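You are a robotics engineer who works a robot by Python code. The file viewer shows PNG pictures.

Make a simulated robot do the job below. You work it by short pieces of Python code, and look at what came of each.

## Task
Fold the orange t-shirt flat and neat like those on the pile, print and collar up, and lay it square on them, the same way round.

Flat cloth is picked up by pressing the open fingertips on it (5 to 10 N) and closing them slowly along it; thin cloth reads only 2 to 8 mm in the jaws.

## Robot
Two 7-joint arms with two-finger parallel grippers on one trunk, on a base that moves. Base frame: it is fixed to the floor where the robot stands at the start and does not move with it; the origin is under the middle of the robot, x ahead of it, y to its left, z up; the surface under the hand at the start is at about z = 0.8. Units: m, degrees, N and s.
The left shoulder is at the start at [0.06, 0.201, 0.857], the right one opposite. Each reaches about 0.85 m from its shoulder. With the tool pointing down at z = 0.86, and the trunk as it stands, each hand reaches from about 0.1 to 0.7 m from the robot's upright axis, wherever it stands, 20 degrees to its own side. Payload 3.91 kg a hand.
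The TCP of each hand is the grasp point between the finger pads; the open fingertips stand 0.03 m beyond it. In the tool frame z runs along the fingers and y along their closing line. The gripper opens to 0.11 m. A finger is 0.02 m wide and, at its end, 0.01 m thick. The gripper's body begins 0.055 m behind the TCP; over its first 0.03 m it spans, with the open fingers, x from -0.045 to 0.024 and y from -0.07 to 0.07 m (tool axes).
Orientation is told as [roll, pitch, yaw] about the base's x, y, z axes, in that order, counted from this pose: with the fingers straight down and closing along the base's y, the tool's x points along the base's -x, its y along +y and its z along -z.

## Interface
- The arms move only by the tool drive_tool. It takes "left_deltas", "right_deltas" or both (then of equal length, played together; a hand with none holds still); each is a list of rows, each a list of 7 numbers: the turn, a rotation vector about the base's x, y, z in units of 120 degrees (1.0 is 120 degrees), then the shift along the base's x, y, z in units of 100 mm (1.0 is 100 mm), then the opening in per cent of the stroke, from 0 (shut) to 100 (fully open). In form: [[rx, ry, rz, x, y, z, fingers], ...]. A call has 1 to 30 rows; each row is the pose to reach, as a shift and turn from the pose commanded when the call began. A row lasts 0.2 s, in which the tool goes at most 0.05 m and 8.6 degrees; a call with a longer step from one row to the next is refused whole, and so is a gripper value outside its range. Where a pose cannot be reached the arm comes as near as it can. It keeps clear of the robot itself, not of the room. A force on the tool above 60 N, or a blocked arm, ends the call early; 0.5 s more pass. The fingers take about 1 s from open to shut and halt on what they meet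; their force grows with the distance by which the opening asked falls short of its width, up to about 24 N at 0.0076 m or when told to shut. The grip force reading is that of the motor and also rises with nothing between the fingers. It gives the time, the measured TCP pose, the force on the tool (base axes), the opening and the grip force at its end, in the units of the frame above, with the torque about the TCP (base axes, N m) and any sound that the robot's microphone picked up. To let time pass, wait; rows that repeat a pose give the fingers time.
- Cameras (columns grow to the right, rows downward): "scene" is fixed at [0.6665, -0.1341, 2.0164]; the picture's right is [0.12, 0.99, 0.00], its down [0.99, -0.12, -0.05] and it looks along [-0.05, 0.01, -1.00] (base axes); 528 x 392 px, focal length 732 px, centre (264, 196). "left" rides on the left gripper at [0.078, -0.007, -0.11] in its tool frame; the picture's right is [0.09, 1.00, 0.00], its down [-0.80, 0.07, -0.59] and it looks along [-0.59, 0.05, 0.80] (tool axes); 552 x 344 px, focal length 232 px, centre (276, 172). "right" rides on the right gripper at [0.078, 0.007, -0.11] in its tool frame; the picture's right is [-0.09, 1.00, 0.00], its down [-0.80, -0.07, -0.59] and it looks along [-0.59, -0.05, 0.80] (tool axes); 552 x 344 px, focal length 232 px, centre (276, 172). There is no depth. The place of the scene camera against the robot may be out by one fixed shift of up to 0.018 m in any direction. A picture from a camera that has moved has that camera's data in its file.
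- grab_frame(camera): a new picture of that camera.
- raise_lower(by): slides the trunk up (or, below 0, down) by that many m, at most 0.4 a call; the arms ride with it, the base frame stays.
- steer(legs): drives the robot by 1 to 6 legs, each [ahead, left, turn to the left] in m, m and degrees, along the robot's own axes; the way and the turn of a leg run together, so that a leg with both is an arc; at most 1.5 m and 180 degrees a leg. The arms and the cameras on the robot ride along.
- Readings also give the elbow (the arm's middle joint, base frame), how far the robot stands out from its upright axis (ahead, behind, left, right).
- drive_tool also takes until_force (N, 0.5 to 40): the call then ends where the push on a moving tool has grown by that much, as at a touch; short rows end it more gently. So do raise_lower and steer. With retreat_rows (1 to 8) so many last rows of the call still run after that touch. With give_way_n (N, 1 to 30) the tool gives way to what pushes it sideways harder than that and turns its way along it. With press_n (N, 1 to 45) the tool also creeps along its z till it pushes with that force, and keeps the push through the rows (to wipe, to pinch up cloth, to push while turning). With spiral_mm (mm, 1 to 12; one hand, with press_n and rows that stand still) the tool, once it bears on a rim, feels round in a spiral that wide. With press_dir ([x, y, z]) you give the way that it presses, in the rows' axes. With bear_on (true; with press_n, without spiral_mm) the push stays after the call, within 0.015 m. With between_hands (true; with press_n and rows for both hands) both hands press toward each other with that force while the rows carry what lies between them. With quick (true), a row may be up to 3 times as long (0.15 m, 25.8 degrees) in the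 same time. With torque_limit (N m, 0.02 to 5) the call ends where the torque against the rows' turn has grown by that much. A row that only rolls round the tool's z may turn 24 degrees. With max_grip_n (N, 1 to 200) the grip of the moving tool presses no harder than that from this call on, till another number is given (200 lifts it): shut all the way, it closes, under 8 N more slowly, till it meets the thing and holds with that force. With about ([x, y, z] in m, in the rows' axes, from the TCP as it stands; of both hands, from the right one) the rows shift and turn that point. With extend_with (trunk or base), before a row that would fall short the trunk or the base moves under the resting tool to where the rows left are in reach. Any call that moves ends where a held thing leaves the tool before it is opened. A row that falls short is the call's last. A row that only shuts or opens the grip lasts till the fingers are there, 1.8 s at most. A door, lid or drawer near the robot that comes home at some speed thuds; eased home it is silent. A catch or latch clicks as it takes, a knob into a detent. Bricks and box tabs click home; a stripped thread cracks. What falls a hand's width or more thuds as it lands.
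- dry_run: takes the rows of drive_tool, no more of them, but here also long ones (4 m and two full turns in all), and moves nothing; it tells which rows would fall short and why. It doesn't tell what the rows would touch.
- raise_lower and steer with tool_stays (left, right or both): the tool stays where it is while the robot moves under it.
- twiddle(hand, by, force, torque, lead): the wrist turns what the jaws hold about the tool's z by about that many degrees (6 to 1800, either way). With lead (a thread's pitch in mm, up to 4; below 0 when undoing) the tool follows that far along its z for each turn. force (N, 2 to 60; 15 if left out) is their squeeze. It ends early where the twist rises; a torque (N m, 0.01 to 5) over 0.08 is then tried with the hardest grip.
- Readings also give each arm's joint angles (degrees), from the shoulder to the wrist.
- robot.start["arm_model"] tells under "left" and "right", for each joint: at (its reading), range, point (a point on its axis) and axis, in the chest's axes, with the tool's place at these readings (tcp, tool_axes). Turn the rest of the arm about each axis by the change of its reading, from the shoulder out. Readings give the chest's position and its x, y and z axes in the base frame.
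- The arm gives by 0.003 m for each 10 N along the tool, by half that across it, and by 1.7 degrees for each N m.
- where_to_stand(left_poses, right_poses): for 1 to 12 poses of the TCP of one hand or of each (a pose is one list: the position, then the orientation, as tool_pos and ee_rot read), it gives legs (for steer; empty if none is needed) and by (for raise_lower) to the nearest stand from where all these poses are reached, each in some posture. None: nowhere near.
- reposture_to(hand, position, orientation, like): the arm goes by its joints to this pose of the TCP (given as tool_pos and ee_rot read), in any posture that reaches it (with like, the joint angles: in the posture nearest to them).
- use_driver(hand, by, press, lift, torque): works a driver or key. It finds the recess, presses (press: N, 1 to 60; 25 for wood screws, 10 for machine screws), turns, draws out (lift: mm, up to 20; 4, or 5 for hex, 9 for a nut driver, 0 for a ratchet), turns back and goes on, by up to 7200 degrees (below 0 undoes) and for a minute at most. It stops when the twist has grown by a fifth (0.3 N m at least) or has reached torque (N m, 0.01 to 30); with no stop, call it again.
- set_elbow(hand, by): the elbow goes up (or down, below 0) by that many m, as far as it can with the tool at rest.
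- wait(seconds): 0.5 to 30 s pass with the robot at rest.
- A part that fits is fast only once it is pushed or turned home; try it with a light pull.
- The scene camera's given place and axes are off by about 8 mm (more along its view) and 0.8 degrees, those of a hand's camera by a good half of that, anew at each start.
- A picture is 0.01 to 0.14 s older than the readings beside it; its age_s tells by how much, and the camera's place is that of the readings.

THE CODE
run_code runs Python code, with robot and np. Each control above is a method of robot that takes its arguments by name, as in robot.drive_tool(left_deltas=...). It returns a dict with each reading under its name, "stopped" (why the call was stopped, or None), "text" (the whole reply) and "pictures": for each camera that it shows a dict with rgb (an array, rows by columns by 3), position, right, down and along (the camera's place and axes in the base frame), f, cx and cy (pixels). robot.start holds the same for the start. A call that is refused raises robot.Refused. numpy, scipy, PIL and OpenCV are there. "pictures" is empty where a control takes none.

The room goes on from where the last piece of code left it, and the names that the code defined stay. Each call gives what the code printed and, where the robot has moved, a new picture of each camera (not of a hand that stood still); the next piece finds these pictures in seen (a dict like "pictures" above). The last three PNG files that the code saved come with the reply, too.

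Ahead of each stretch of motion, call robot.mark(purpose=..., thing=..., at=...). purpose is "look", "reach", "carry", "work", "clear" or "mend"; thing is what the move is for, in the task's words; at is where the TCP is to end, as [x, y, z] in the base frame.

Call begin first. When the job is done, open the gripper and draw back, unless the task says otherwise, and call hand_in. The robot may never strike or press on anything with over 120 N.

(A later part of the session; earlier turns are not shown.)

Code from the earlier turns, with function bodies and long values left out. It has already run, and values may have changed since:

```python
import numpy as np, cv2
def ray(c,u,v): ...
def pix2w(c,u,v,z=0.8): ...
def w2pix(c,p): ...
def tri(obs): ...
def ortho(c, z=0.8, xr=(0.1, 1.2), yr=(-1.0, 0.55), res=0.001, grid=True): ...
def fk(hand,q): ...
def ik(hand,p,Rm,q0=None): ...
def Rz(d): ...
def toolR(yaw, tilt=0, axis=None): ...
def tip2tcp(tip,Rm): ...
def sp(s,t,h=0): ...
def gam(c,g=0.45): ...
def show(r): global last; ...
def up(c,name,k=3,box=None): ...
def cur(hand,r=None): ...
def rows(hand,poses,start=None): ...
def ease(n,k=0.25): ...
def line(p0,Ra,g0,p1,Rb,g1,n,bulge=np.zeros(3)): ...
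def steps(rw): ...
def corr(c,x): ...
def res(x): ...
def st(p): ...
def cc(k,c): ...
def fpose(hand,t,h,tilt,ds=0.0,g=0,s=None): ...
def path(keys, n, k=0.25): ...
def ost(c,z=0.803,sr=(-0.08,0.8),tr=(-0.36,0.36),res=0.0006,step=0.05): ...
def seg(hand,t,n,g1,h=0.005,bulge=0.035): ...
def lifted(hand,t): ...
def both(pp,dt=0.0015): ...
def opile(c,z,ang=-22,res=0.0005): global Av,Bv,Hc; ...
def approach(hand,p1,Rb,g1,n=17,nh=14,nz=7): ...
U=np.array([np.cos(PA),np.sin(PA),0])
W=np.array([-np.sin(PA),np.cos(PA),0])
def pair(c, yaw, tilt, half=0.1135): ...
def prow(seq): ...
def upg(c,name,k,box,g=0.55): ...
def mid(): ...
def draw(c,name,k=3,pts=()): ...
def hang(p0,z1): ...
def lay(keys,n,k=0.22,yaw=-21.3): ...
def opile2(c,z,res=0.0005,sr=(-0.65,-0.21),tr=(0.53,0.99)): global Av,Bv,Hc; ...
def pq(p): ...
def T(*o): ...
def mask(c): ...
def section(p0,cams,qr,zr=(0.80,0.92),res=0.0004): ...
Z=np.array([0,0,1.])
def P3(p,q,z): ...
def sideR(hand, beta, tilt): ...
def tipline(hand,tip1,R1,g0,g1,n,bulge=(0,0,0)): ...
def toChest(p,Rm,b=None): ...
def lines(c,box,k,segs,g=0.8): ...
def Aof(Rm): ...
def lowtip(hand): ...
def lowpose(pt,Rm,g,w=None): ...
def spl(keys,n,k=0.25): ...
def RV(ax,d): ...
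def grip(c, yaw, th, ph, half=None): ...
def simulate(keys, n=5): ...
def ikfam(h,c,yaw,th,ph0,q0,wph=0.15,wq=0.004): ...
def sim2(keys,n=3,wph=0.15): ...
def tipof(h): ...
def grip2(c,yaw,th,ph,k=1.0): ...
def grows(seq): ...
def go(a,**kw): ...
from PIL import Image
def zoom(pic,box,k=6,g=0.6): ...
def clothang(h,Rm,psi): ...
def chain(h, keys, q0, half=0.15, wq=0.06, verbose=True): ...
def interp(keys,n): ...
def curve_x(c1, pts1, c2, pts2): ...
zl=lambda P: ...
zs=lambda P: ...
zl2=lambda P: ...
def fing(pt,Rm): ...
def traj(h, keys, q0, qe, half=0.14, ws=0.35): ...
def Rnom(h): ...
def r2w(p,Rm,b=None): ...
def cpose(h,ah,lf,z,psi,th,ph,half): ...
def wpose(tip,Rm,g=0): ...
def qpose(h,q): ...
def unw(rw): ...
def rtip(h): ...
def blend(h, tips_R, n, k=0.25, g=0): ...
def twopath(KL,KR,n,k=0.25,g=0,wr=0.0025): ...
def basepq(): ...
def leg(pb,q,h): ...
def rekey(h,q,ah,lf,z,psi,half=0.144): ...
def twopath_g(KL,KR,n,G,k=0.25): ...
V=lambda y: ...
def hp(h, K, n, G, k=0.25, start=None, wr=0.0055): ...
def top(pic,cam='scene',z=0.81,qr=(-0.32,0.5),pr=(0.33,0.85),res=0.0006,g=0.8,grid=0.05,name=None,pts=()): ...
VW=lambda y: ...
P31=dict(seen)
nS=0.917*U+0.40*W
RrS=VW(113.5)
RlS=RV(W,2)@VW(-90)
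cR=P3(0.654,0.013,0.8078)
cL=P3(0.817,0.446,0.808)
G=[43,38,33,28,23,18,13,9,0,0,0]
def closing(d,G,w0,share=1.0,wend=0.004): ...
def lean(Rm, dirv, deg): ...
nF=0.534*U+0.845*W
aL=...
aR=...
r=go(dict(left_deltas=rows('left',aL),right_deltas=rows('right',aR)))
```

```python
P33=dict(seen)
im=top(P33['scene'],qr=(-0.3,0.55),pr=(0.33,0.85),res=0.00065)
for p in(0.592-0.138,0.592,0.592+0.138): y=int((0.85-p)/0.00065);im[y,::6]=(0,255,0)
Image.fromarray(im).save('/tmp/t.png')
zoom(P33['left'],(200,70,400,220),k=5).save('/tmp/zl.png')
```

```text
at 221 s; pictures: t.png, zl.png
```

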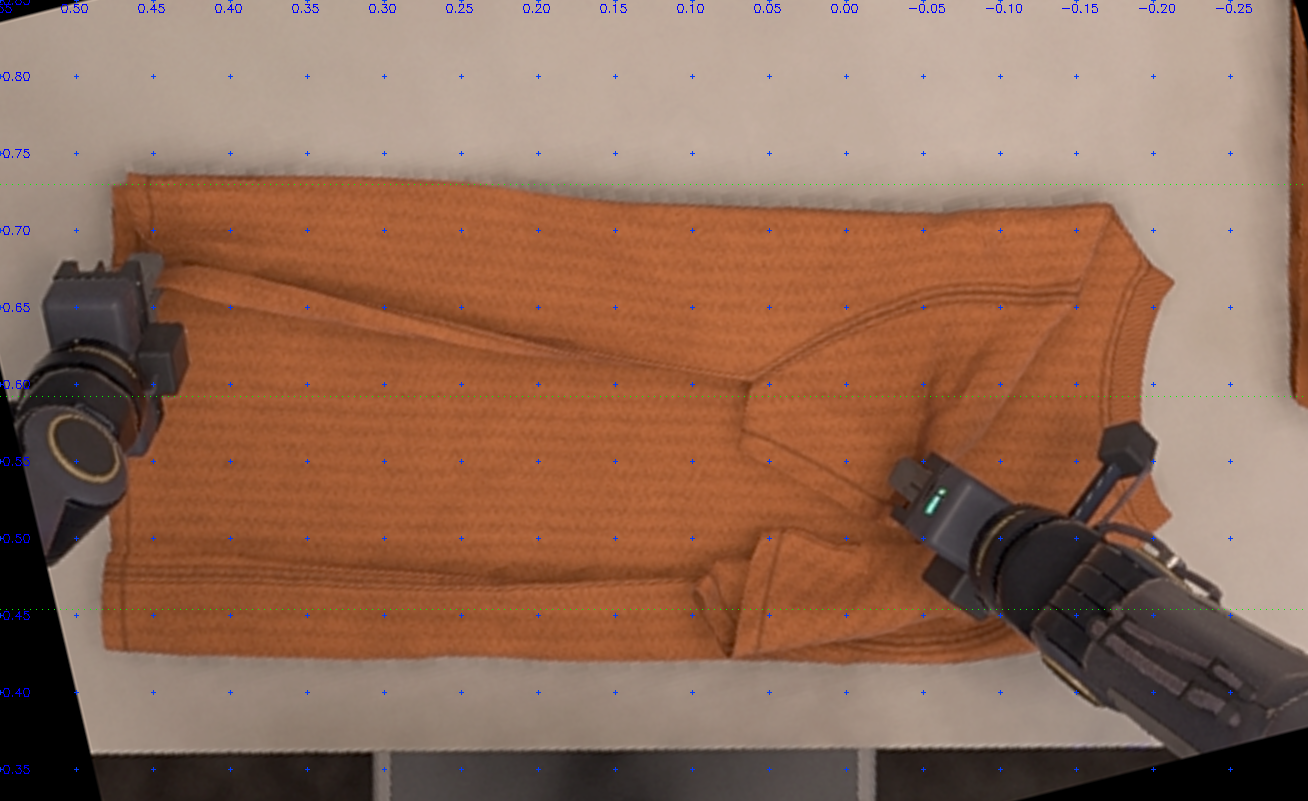

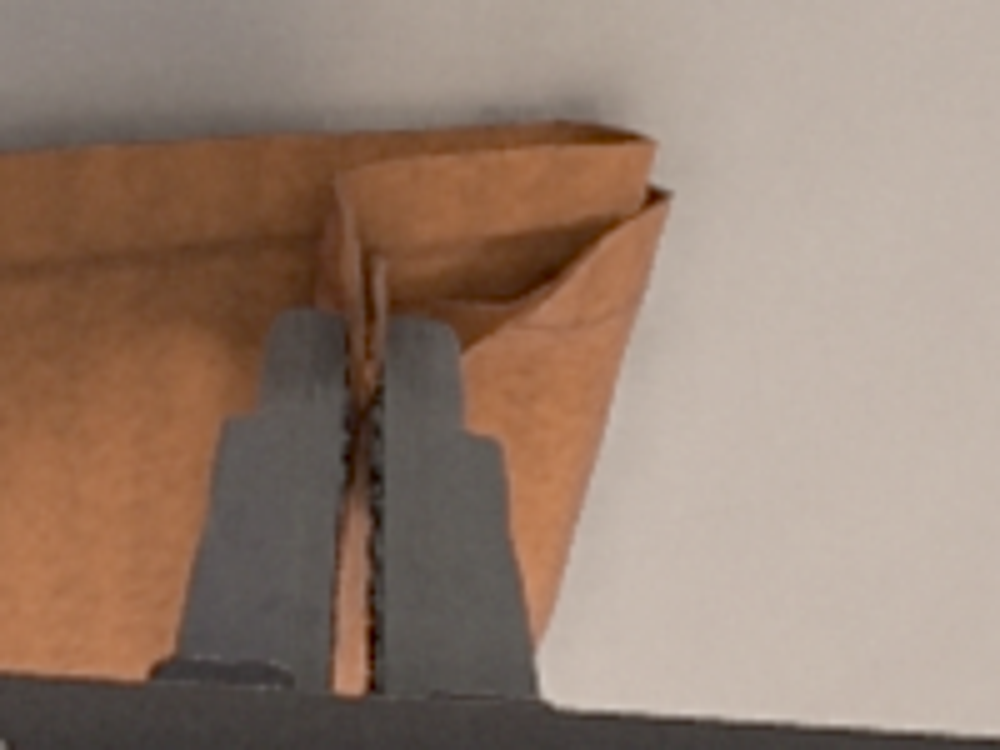

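```python
Rl1=lean(VW(-90),U,30);Rr1=lean(VW(147),nF,25)
aL=hp('left',[(P3(0.663,0.453,0.828),Rl1),(P3(0.655,0.453,0.821),Rl1)],7,0,0.3)
aR=hp('right',[(P3(0.553,-0.035,0.842),Rr1),(P3(0.564,-0.034,0.823),Rr1)],7,0,0.3)
for A_,Rm in((aL,Rl1),(aR,Rr1)):
    p=A_[-1][0]
    A_+=[(p+0.001*Z,Rm,14),(p+0.003*Z-0.001*Rm[:,2],Rm,28),(p+0.004*Z-0.003*Rm[:,2],Rm,28)]
sL=(aL[-1][0]+0.03*Rl1[:,2],Rl1);sR=(aR[-1][0]+0.03*Rr1[:,2],Rr1)
aL+=hp('left',[(sL[0]-0.028*U+0.022*Z,Rl1),(P3(0.56,0.454,0.875),lean(VW(-90),U,15)),(P3(0.48,0.455,0.855),VW(-90))],18,[28,28,38,48],0.25,start=sL)
aR+=hp('right',[(sR[0]-0.022*nF+0.025*Z,Rr1),(P3(0.51,-0.035,0.885),lean(VW(120),nF,12)),(P3(0.49,0.005,0.865),VW(88))],18,[28,28,38,44],0.25,start=sR)
r=go(dict(left_deltas=rows('left',aL),right_deltas=rows('right',aR)))
```

```text
((np.float64(0.0138), np.float64(3.43)), (np.float64(0.0148), np.float64(6.55))) every row is in reach
stopped: None t 227.6
left [0.6133, 0.2473, 0.8848] [0.2, -0.1, -111.5] F [0.2, 0.0, 0.1] w 0.0526 g 0.0 q [-11.9, 39.3, -40.8, 130.4, 30.3, 11.7, -140.1]
right [0.4578, -0.1752, 0.8951] [-0.3, -0.1, 66.6] F [0.2, 0.1, -0.2] w 0.0468 g 0.1 q [-52.2, 57.3, -52.4, 132.0, -113.4, -24.6, 41.7]
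base [0.2111, 0.0795, -20.9] chest [0.2142, 0.0822, 1.1351]
at 228 s; pictures: scene, right, left
```

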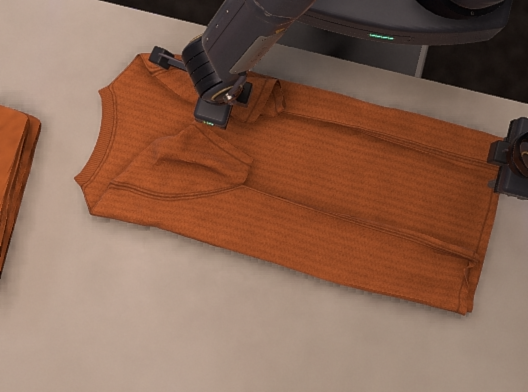

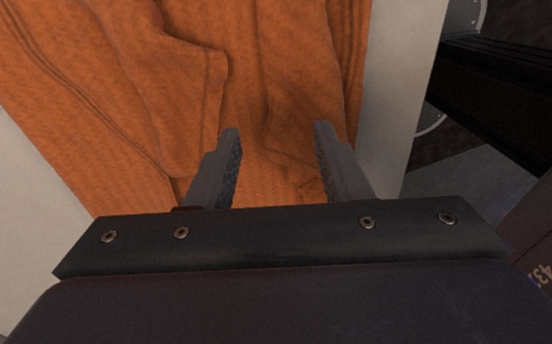

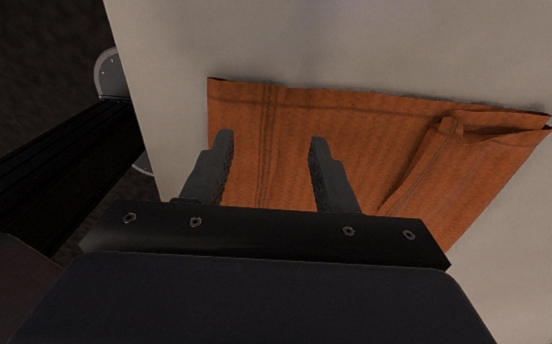

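```python
P34=dict(seen)
im=top(P34['scene'],qr=(-0.3,0.55),pr=(0.33,0.85),res=0.00065)
for p in(0.592-0.138,0.592,0.592+0.138): y=int((0.85-p)/0.00065);im[y,::6]=(0,255,0)
Image.fromarray(im).save('/tmp/t.png')
top(P34['right'],'right',z=0.812,qr=(-0.12,0.13),pr=(0.38,0.66),res=0.0003,grid=0.025,name='/tmp/t2.png')
top(P34['left'],'left',z=0.81,qr=(0.36,0.52),pr=(0.4,0.76),res=0.0004,grid=0.025,name='/tmp/t3.png')
print(last['text'])
```

```text
time_s: 227.6
left_tool_pos: [0.6133, 0.2473, 0.8848]
left_ee_rot: [0.2, -0.1, -111.5]
left_contact_force: [0.2, 0.0, 0.1]
left_wrist_torque: [0.02, 0.02, 0.0]
left_grip_width: 0.0526
left_grasp_force: 0.0
left_joint angles: [-11.9, 39.3, -40.8, 130.4, 30.3, 11.7, -140.1]
left_elbow: [0.554, 0.218, 1.396]
right_tool_pos: [0.4578, -0.1752, 0.8951]
right_ee_rot: [-0.3, -0.1, 66.6]
right_contact_force: [0.2, 0.1, -0.2]
right_wrist_torque: [-0.03, 0.0, 0.0]
right_grip_width: 0.0468
right_grasp_force: 0.1
right_joint angles: [-52.2, 57.3, -52.4, 132.0, -113.4, -24.6, 41.7]
right_elbow: [0.412, -0.051, 1.384]
left joints allow a turn about the tool's z of: [120.0, -350.0]
right joints allow a turn about the tool's z of: [140.0, -260.0]
trunk travel left (down, up): [-0.579, 0.011]
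robot x, y, heading: [0.2111, 0.0795, -20.9]
stands out: [0.38, 0.29, 0.4, 0.3]
chest position: [0.2142, 0.0822, 1.1351]
chest axes: [[0.9331, -0.3597, -0.0017], [0.3597, 0.9331, -0.0006], [0.0018, -0.0001, 1.0]]
at 228 s; pictures: t.png, t2.png, t3.png
```

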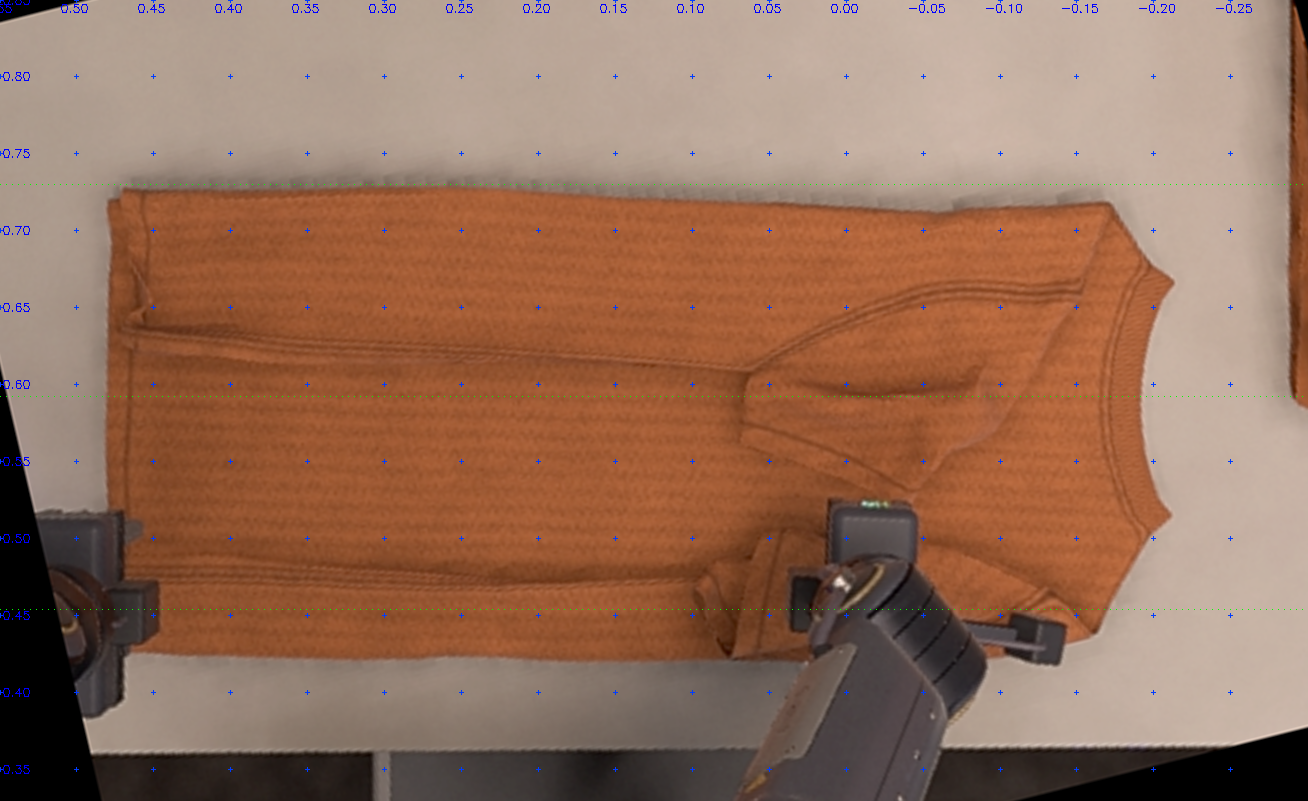

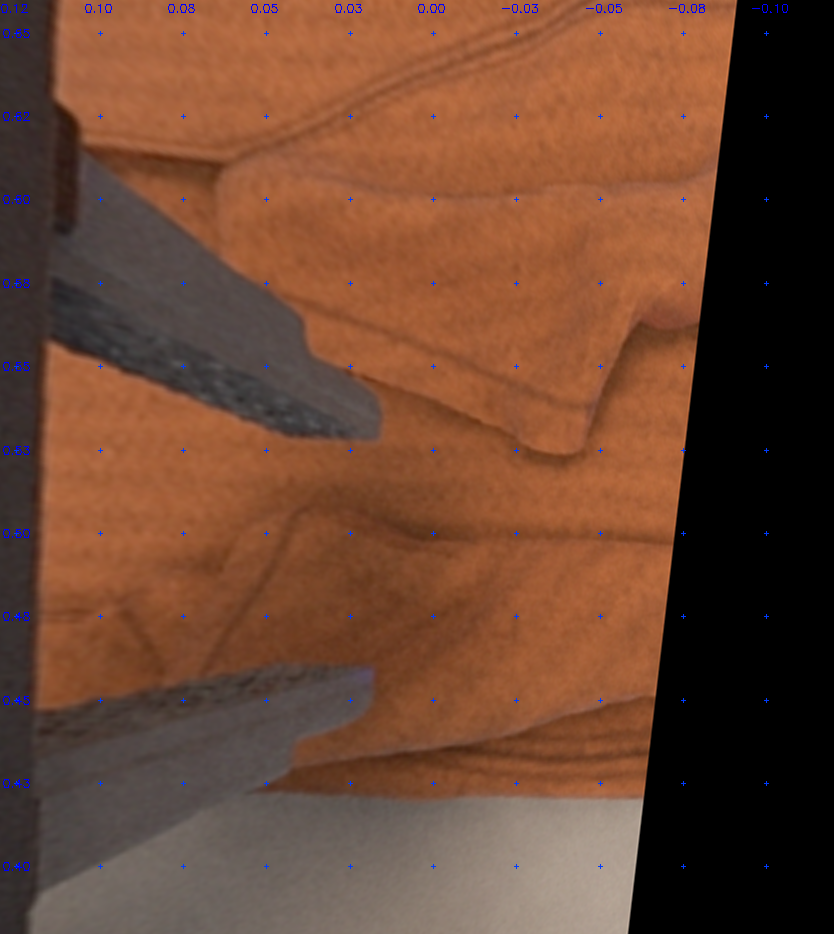

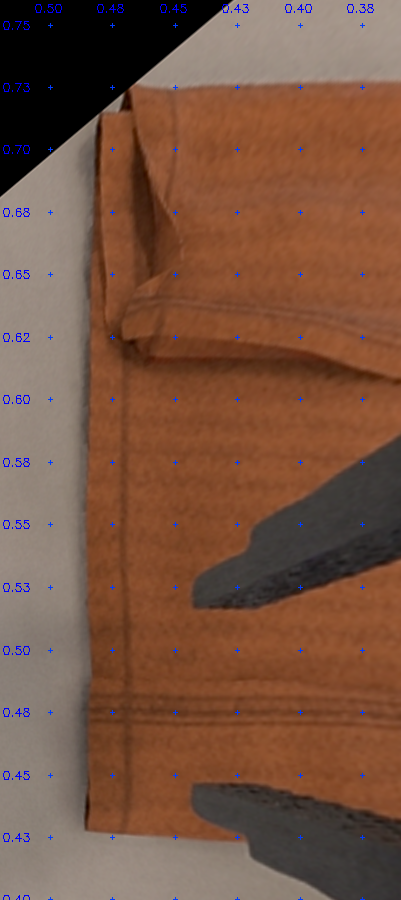

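```python
RlN=lean(VW(-90),-U,3);RrN=lean(VW(84),-U,10)
def cdir(Rm,d): y=Rm[:,1];return y*np.sign(y@d)
dL=cdir(RlN,-U);dR=cdir(RrN,-U)   # from the sweeping finger to the resting one
wl,wr_=last['left_grip_width'],last['right_grip_width']
cL=P3(0.506,0.455,0.8065)+dL*wl/2;cR=P3(0.516,0.020,0.8068)+dR*wr_/2
print(pq(cL),pq(cR))
aL=hp('left',[(cL,RlN)],6,48,0.3);aR=hp('right',[(cR+0.02*Z,lean(VW(85),-U,8)),(cR,RrN)],6,44,0.3)
nN=0.534*-U+0.845*W
endL=(P3(0.513,0.455,0.822),lean(VW(-90),-U,22));endR=(P3(0.585,-0.034,0.828),lean(VW(36),nN,22))
print(robot.dry_run(left_deltas=rows('left',aL[-1:]+hp('left',[endL],6,0,start=(cL,RlN))),right_deltas=rows('right',aR[-1:]+hp('right',[endR],6,0,start=(cR,RrN))))['text'])
robot.mark(purpose='mend',thing='orange t-shirt: near hem flap and near sleeve',at=[float(x) for x in aR[-1][0]])
r=go(dict(left_deltas=rows('left',aL),right_deltas=rows('right',aR)))
```

```text
[0.4797 0.455  0.8079] [0.4931 0.0224 0.8108]
every row is in reach
((np.float64(0.0101), np.float64(0.69)), (np.float64(0.0142), np.float64(2.76))) every row is in reach
stopped: None t 229.2
left [0.615, 0.247, 0.8381] [-3.2, 0.0, -111.5] F [-0.2, -0.4, 0.3] w 0.0526 g 0.0 q [-4.2, 48.2, -33.9, 125.7, 31.2, 8.8, -139.7]
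right [0.4717, -0.1611, 0.8402] [9.9, 1.0, 62.5] F [-0.1, 0.1, 0.0] w 0.0468 g 0.1 q [-47.9, 71.7, -49.4, 120.4, -116.6, -35.4, 54.1]
base [0.2111, 0.0795, -20.9] chest [0.2145, 0.0823, 1.1351]
at 229 s; pictures: scene, right, left
```

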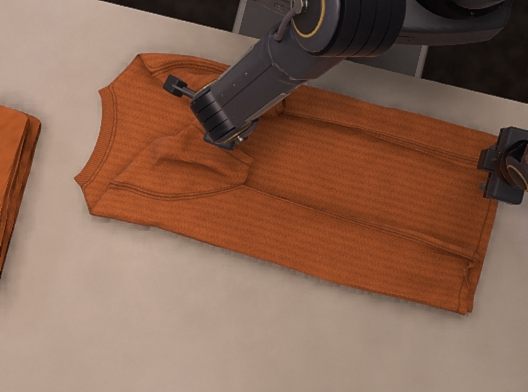

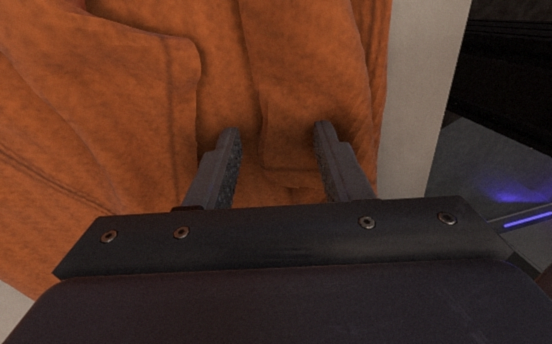

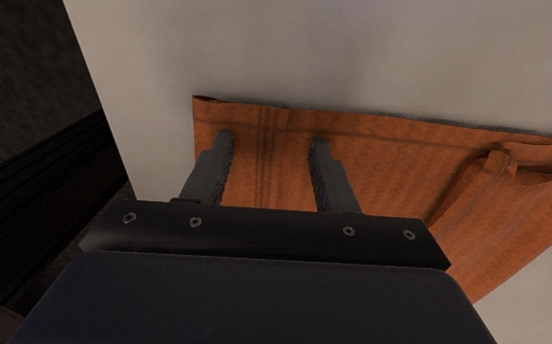

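```python
def cl2(d,G,w0,dz,share=0.9):
    R_=closing(d,G,w0,share)
    for i,r_ in enumerate(R_): r_[5]+=10*dz*min(1,(i+1)/2)
    return R_
GL=[43,38,33,28,23,18,13,9,0,0,0];GR=[40,36,31,27,22,18,13,9,0,0,0]
dRh=dR*[1,1,0];dRh/=np.linalg.norm(dRh)
r=robot.drive_tool(left_deltas=cl2(-U,GL,wl,-0.0008),right_deltas=cl2(dRh,GR,wr_,-0.001));show(r)
a=dict(left_deltas=rows('left',hp('left',[(tipof('left')+0.032*Z+0.012*U,lean(VW(-90),-U,6))],6,0,0.3)),right_deltas=rows('right',hp('right',[(tipof('right')+0.04*Z+0.02*U-0.01*W,lean(VW(76),-U,12))],6,0,0.3)))
robot.mark(purpose='mend',thing='orange t-shirt: fold the near side in',at=[float(x) for x in tip2tcp(*endR)])
r=go(a)
```

```text
stopped: None t 231.6
left [0.5946, 0.2543, 0.8377] [-3.2, 0.2, -111.5] F [0.4, -1.0, 1.1] w 0.0055 g 23.9 q [-1.1, 46.7, -31.5, 129.5, 30.3, 4.5, -140.8]
right [0.4545, -0.1526, 0.8397] [9.9, 1.2, 62.4] F [0.2, 0.2, 0.8] w 0.0036 g 18.3 q [-48.6, 70.8, -47.6, 123.8, -114.1, -32.6, 52.2]
base [0.2111, 0.0795, -20.9] chest [0.2144, 0.0823, 1.1351]
((np.float64(0.0074), np.float64(0.6)), (np.float64(0.0099), np.float64(1.72))) every row is in reach
stopped: None t 233.2
left [0.6078, 0.2497, 0.8698] [-5.8, 0.2, -111.5] F [0.0, -0.5, 0.0] w 0.0055 g 24.5 q [-14.2, 46.0, -44.1, 127.0, 31.6, 17.5, -139.1]
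right [0.4709, -0.1697, 0.8794] [11.8, 2.7, 54.9] F [0.0, 0.1, 0.0] w 0.0036 g 17.8 q [-52.4, 69.2, -57.4, 120.6, -122.9, -44.6, 65.4]
base [0.2111, 0.0795, -20.9] chest [0.2144, 0.0821, 1.1354]
at 233 s; pictures: scene, right, left
```

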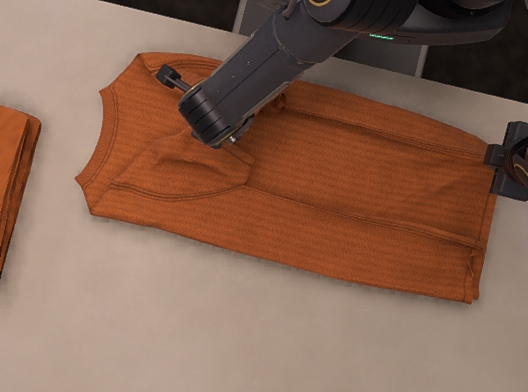

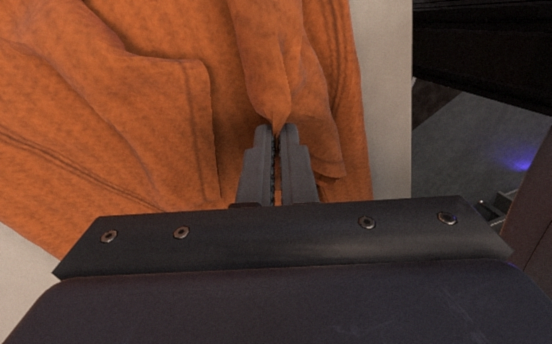

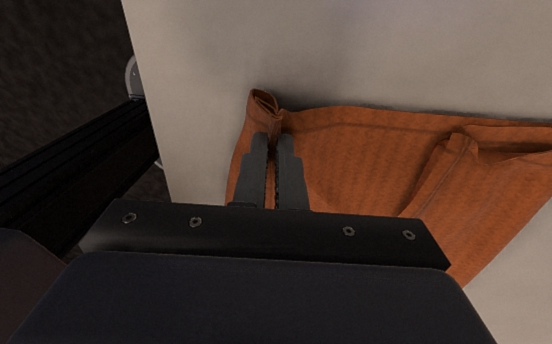

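```python
P35=dict(seen)
im=top(P35['scene'],qr=(-0.3,0.55),pr=(0.33,0.85),res=0.00065)
for p in(0.592-0.138,0.592,0.592+0.138): y=int((0.85-p)/0.00065);im[y,::6]=(0,255,0)
Image.fromarray(im).save('/tmp/t.png')
zoom(P35['left'],(200,70,400,220),k=6).save('/tmp/zl.png')
```

```text
at 233 s; pictures: t.png, zl.png
```

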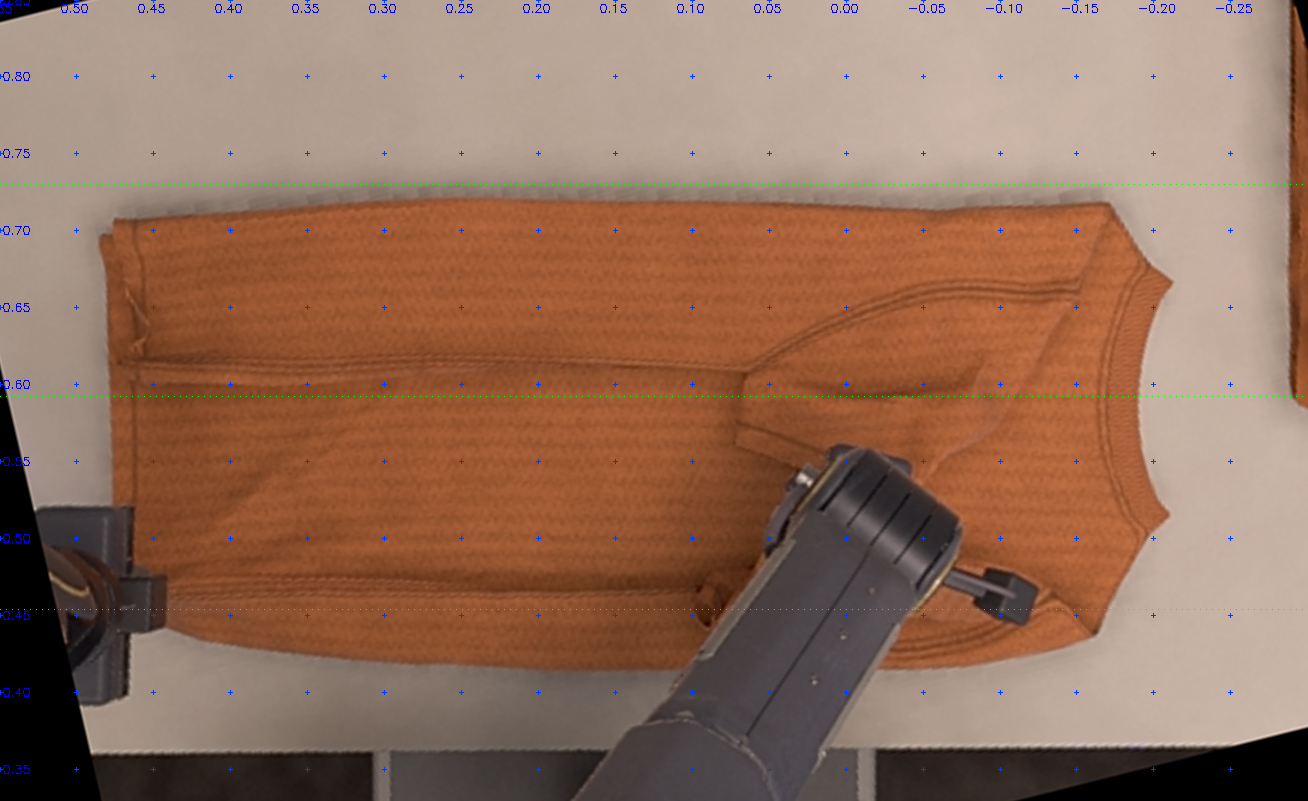

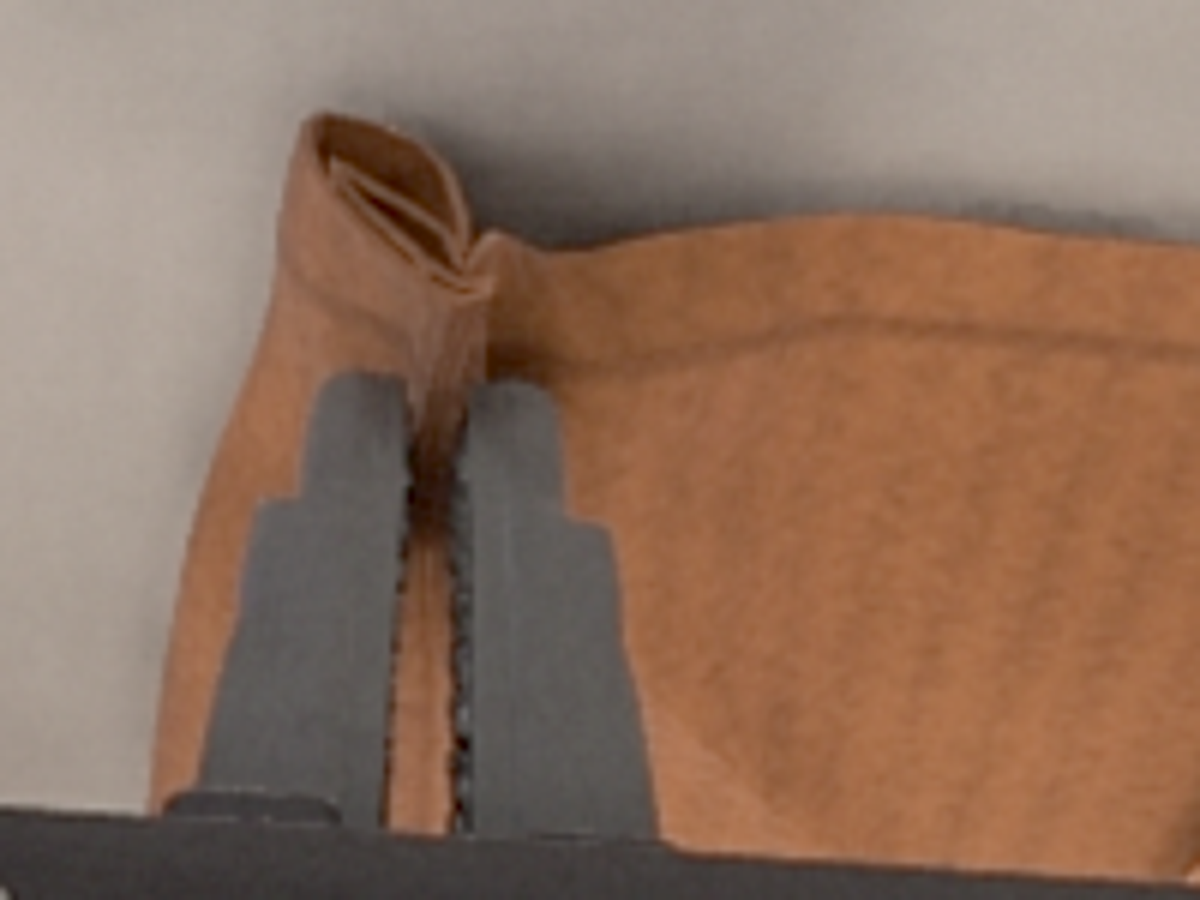

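```python
aL=hp('left',[(P3(0.459,0.456,0.809),RlN)],14,0,0.3)
aR=hp('right',[(P3(0.545,-0.015,0.862),lean(VW(56),-0.8*U+0.55*W,16)),endR],14,0,0.3)
r=go(dict(left_deltas=rows('left',aL),right_deltas=rows('right',aR)))
```

```text
((np.float64(0.0033), np.float64(0.28)), (np.float64(0.0122), np.float64(4.17))) every row is in reach
stopped: None t 236.3
left [0.5952, 0.2549, 0.8388] [-3.1, -0.1, -111.6] F [0.2, -0.8, 0.5] w 0.0055 g 24.4 q [-0.8, 46.4, -31.6, 129.5, 33.0, 4.8, -144.1]
right [0.5337, -0.2574, 0.8555] [22.0, -1.4, 14.5] F [-0.2, 0.3, -0.1] w 0.0036 g 18.0 q [-27.3, 72.4, -60.0, 100.6, -116.4, -62.9, 87.7]
base [0.2111, 0.0795, -20.9] chest [0.2146, 0.0818, 1.1355]
at 236 s; pictures: scene, right, left
```

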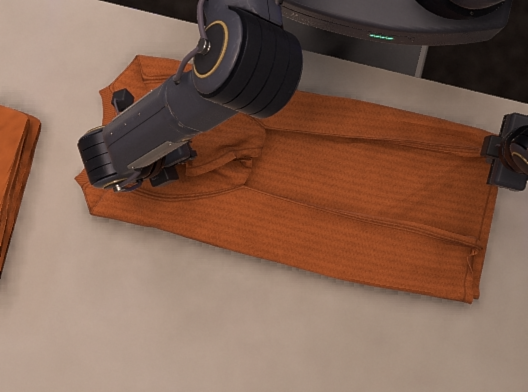

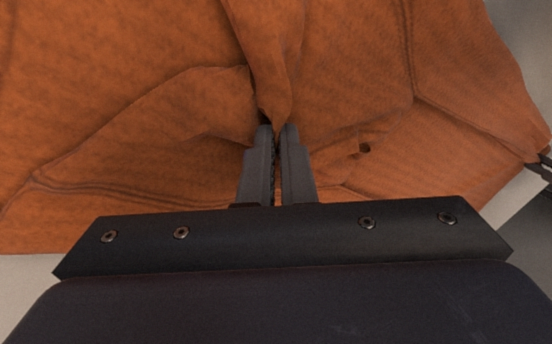

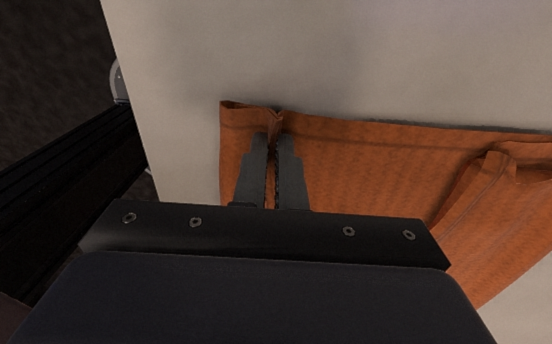

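```python
P36=dict(seen)
im=top(P36['scene'],qr=(-0.3,0.55),pr=(0.33,0.85),res=0.00065)
for p in(0.592-0.138,0.592,0.592+0.138): y=int((0.85-p)/0.00065);im[y,::6]=(0,255,0)
Image.fromarray(im).save('/tmp/t.png')
top(P36['right'],'right',z=0.812,qr=(-0.2,0.3),pr=(0.38,0.76),res=0.0005,grid=0.05,name='/tmp/t2.png')
print(last['right_elbow'])
```

```text
[0.5, -0.133, 1.282]
at 236 s; pictures: t.png, t2.png
```

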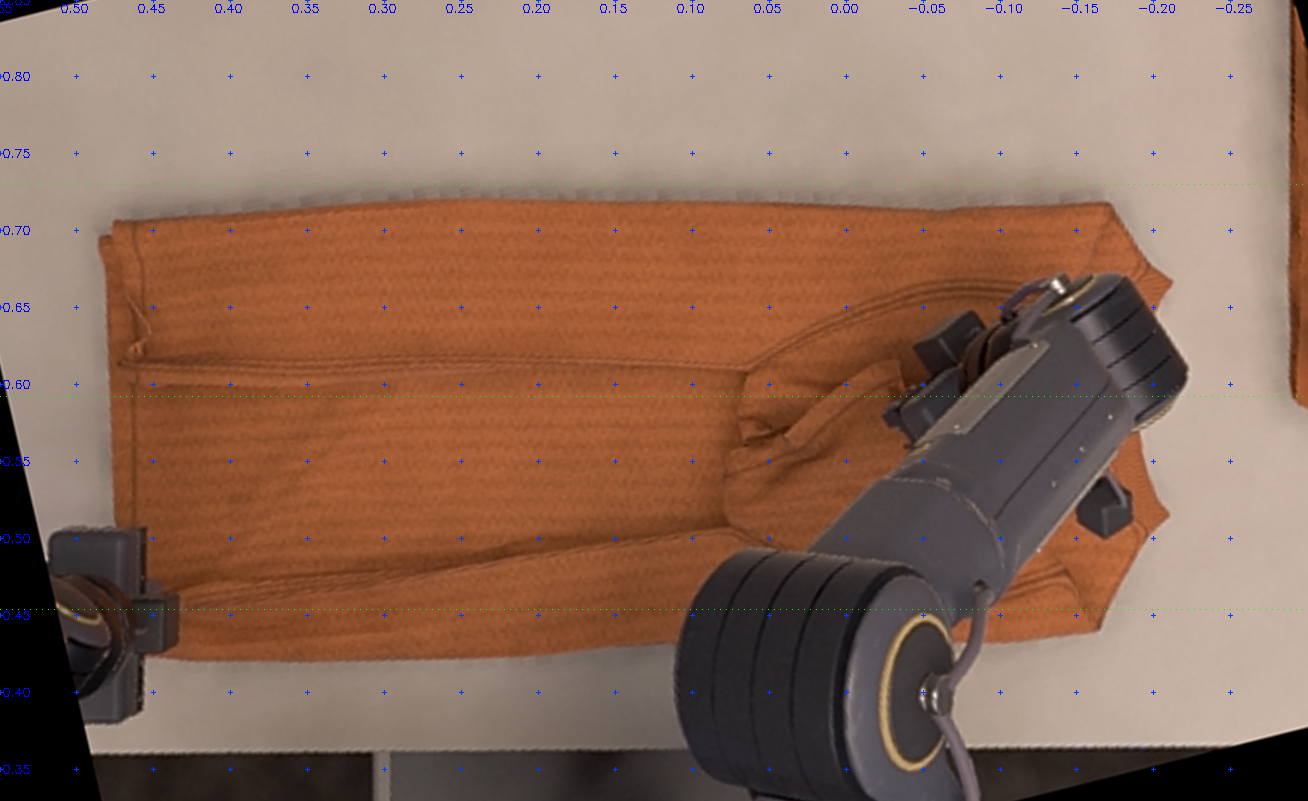

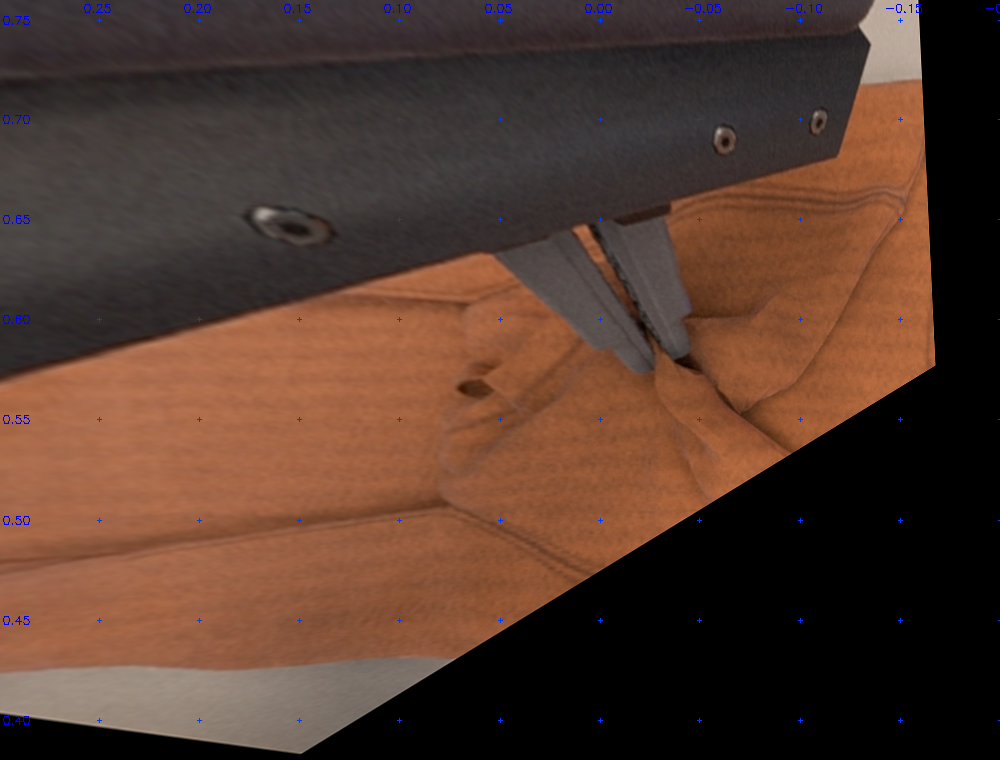

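```python
Rr1=cur('right')[1]
aR=hp('right',[(P3(0.603,-0.036,0.838),Rr1),(P3(0.615,-0.037,0.829),Rr1)],8,0,0.3);aR+=[aR[-1]]*9
t0=tipof('left');t0[2]=0.8062;Rv=VW(-90)
aL=[(tip2tcp(t0+0.0015*Z,Rv),Rv,0),(tip2tcp(t0,Rv),Rv,0)]
for g in(11,17,23,29,35,35): aL.append((tip2tcp(t0-U*(g*0.0011-0.0055)/2,Rv),Rv,g))
s=(aL[-1][0]+0.03*Rv[:,2],Rv)
aL+=hp('left',[(s[0]+0.02*Z-0.003*U,Rv),(P3(0.415,0.456,0.835),lean(Rv,U,5))],9,[35,35,40],0.3,start=s)
robot.mark(purpose='mend',thing='orange t-shirt: fold the near side in',at=[float(x) for x in aR[-1][0]])
r=go(dict(left_deltas=rows('left',aL),right_deltas=rows('right',aR)))
```

```text
((np.float64(0.0085), np.float64(3.1)), (np.float64(0.0062), np.float64(0.0))) every row is in reach
stopped: None t 240.4
left [0.5512, 0.2736, 0.8651] [5.1, -0.3, -111.4] F [0.2, -0.3, 0.0] w 0.0442 g 0.0 q [20.1, 34.0, -16.1, 143.5, 22.3, -12.6, -146.1]
right [0.5607, -0.2706, 0.8564] [21.9, -1.4, 14.5] F [-0.2, 0.5, 0.0] w 0.0036 g 17.8 q [-25.5, 73.9, -60.4, 93.7, -117.9, -65.8, 91.8]
base [0.2111, 0.0795, -20.9] chest [0.2145, 0.0821, 1.1354]
at 240 s; pictures: scene, right, left
```

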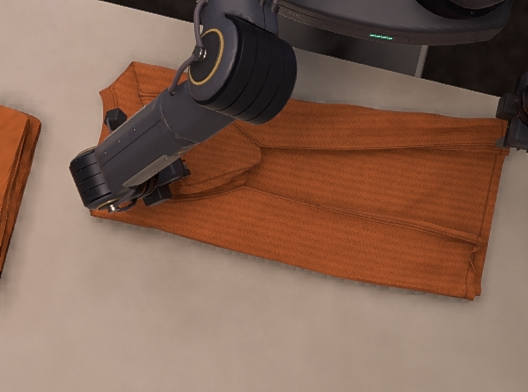

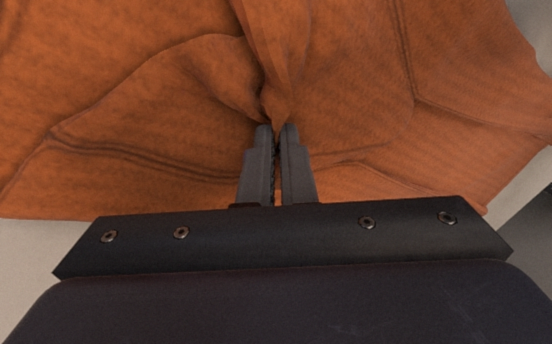

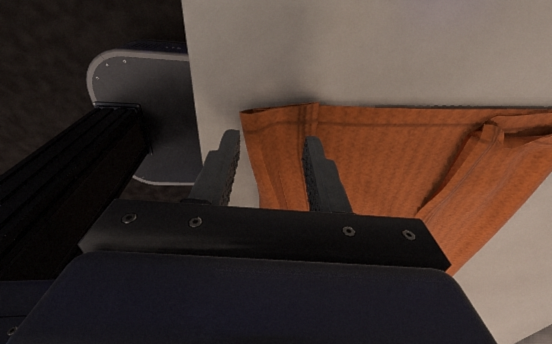

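```python
P37=dict(seen)
im=top(P37['scene'],qr=(-0.3,0.55),pr=(0.33,0.85),res=0.00065)
for p in(0.592-0.138,0.592,0.592+0.138): y=int((0.85-p)/0.00065);im[y,::6]=(0,255,0)
Image.fromarray(im).save('/tmp/t.png')
top(P37['left'],'left',z=0.808,qr=(0.3,0.52),pr=(0.36,0.62),res=0.0003,grid=0.025,name='/tmp/t2.png')
zoom(P37['left'],(200,70,400,220),k=6).save('/tmp/zl.png')
```

```text
at 240 s; pictures: t.png, t2.png, zl.png
```

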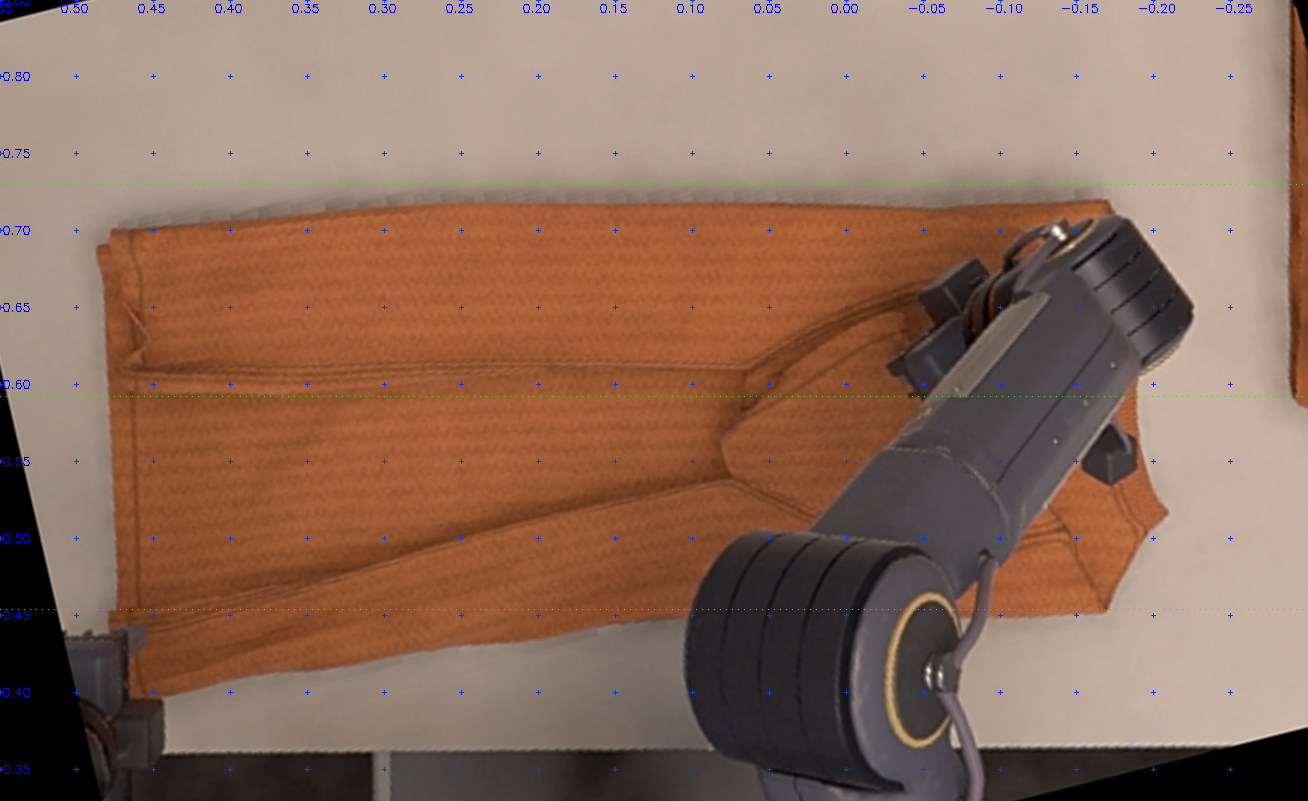

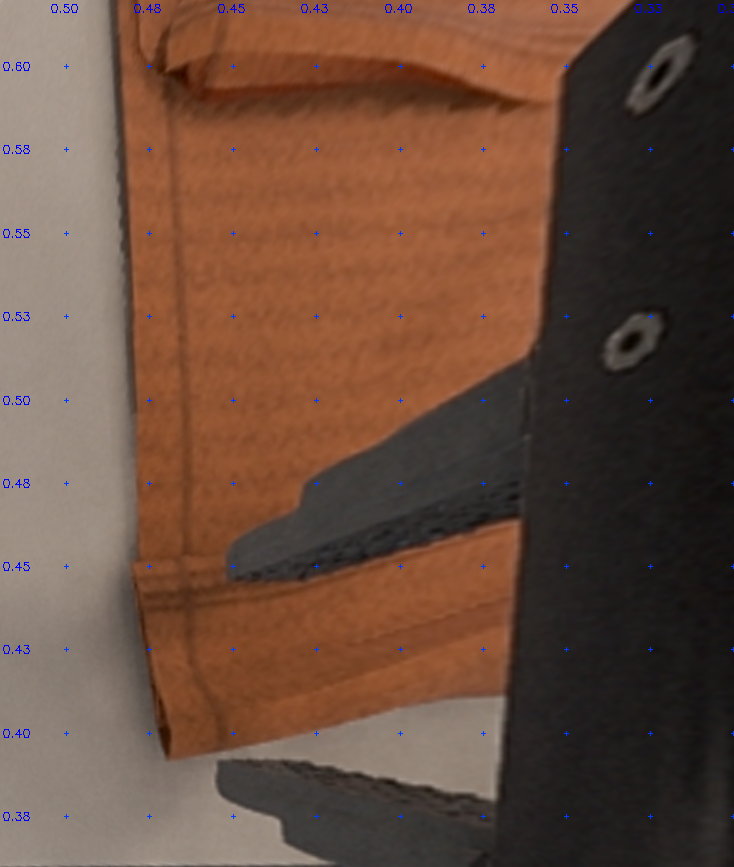

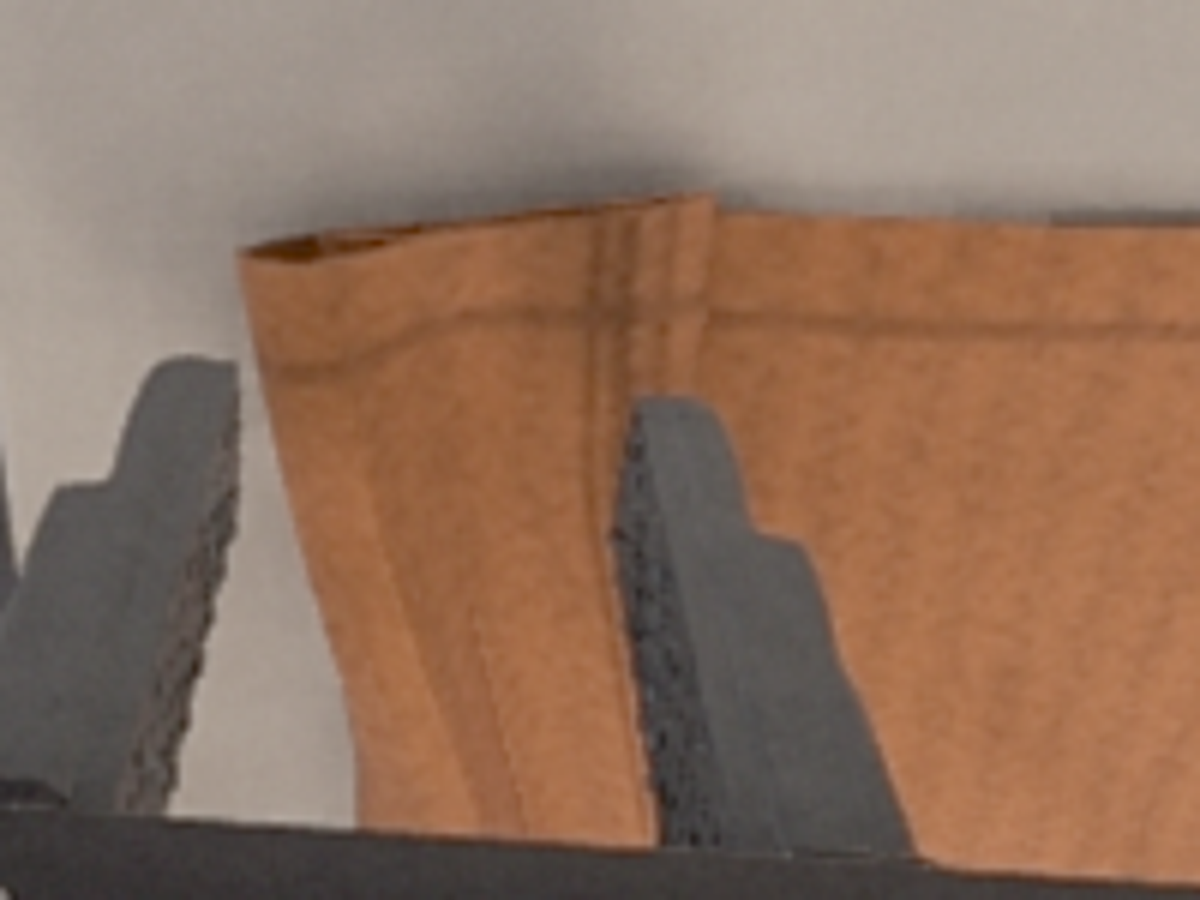

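```python
Rg=lean(VW(-87),U,11);dI=cdir(Rg,U);wq=0.0265
cG=P3(0.387,0.455,0.802)+dI*wq/2;print(pq(cG))
aL=hp('left',[(cG+0.012*Z,Rg),(cG,Rg)],6,[40,24,24],0.3)
aL+=[aL[-1]]
for i,g in enumerate([19,14,9,0,0,0]):
    sh=(wq-max(g*0.0011,0.005))/2;aL.append((tip2tcp(cG+sh*U*0.9+0.0015*Z*min(1,sh/0.01),Rg),Rg,g))
robot.mark(purpose='mend',thing='orange t-shirt: near fold at the hem',at=[float(x) for x in aL[-1][0]])
r=robot.drive_tool(left_deltas=rows('left',aL));show(r)
if r['left_grip_width']>0.003 and r['left_grasp_force']>10:
    aL=hp('left',[(P3(0.435,0.456,0.845),lean(VW(-88),U,17)),(P3(0.485,0.457,0.853),lean(VW(-90),U,25))],10,0,0.3)
    robot.mark(purpose='mend',thing='orange t-shirt: fold the near side in',at=[float(x) for x in P3(0.475,0.457,0.837)])
    r=robot.drive_tool(left_deltas=rows('left',aL));show(r)
```

```text
[0.4    0.4557 0.8045]
stopped: None t 243.1
left [0.5429, 0.2759, 0.8356] [10.8, -0.5, -108.6] F [-0.2, -0.2, 0.4] w 0.0029 g 4.4 q [39.4, 42.0, -2.8, 145.3, 11.4, -29.2, -141.6]
right [0.5607, -0.2706, 0.8564] [21.9, -1.4, 14.5] F [-0.1, 0.2, 0.2] w 0.0036 g 17.8 q [-25.6, 73.8, -60.4, 93.7, -117.9, -65.8, 91.8]
base [0.2111, 0.0795, -20.9] chest [0.2145, 0.0822, 1.1351]
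at 243 s; pictures: scene, left
```

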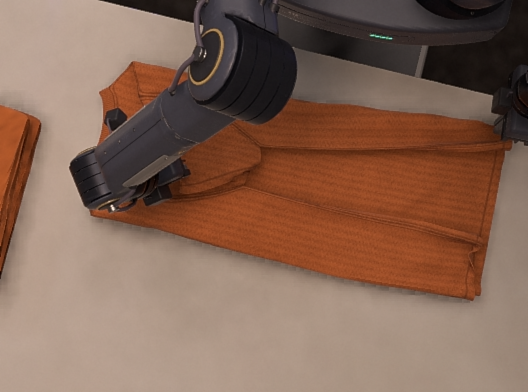

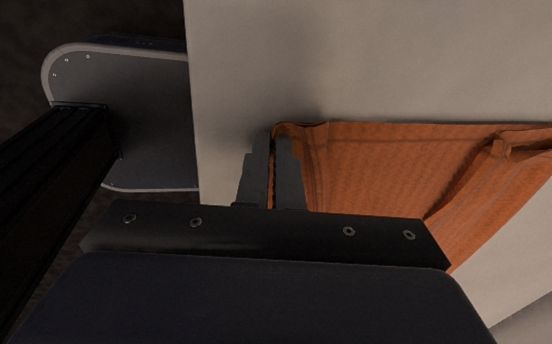

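```python
P38=dict(seen)
zoom(P38['left'],(230,95,370,200),k=8).save('/tmp/zl.png')
top(P38['left'],'left',z=0.808,qr=(0.3,0.52),pr=(0.36,0.62),res=0.0003,grid=0.025,name='/tmp/t2.png')
zoom(P38['scene'],(400,80,528,200),k=8,g=0.7).save('/tmp/zs.png')
```

```text
at 243 s; pictures: zl.png, t2.png, zs.png
```

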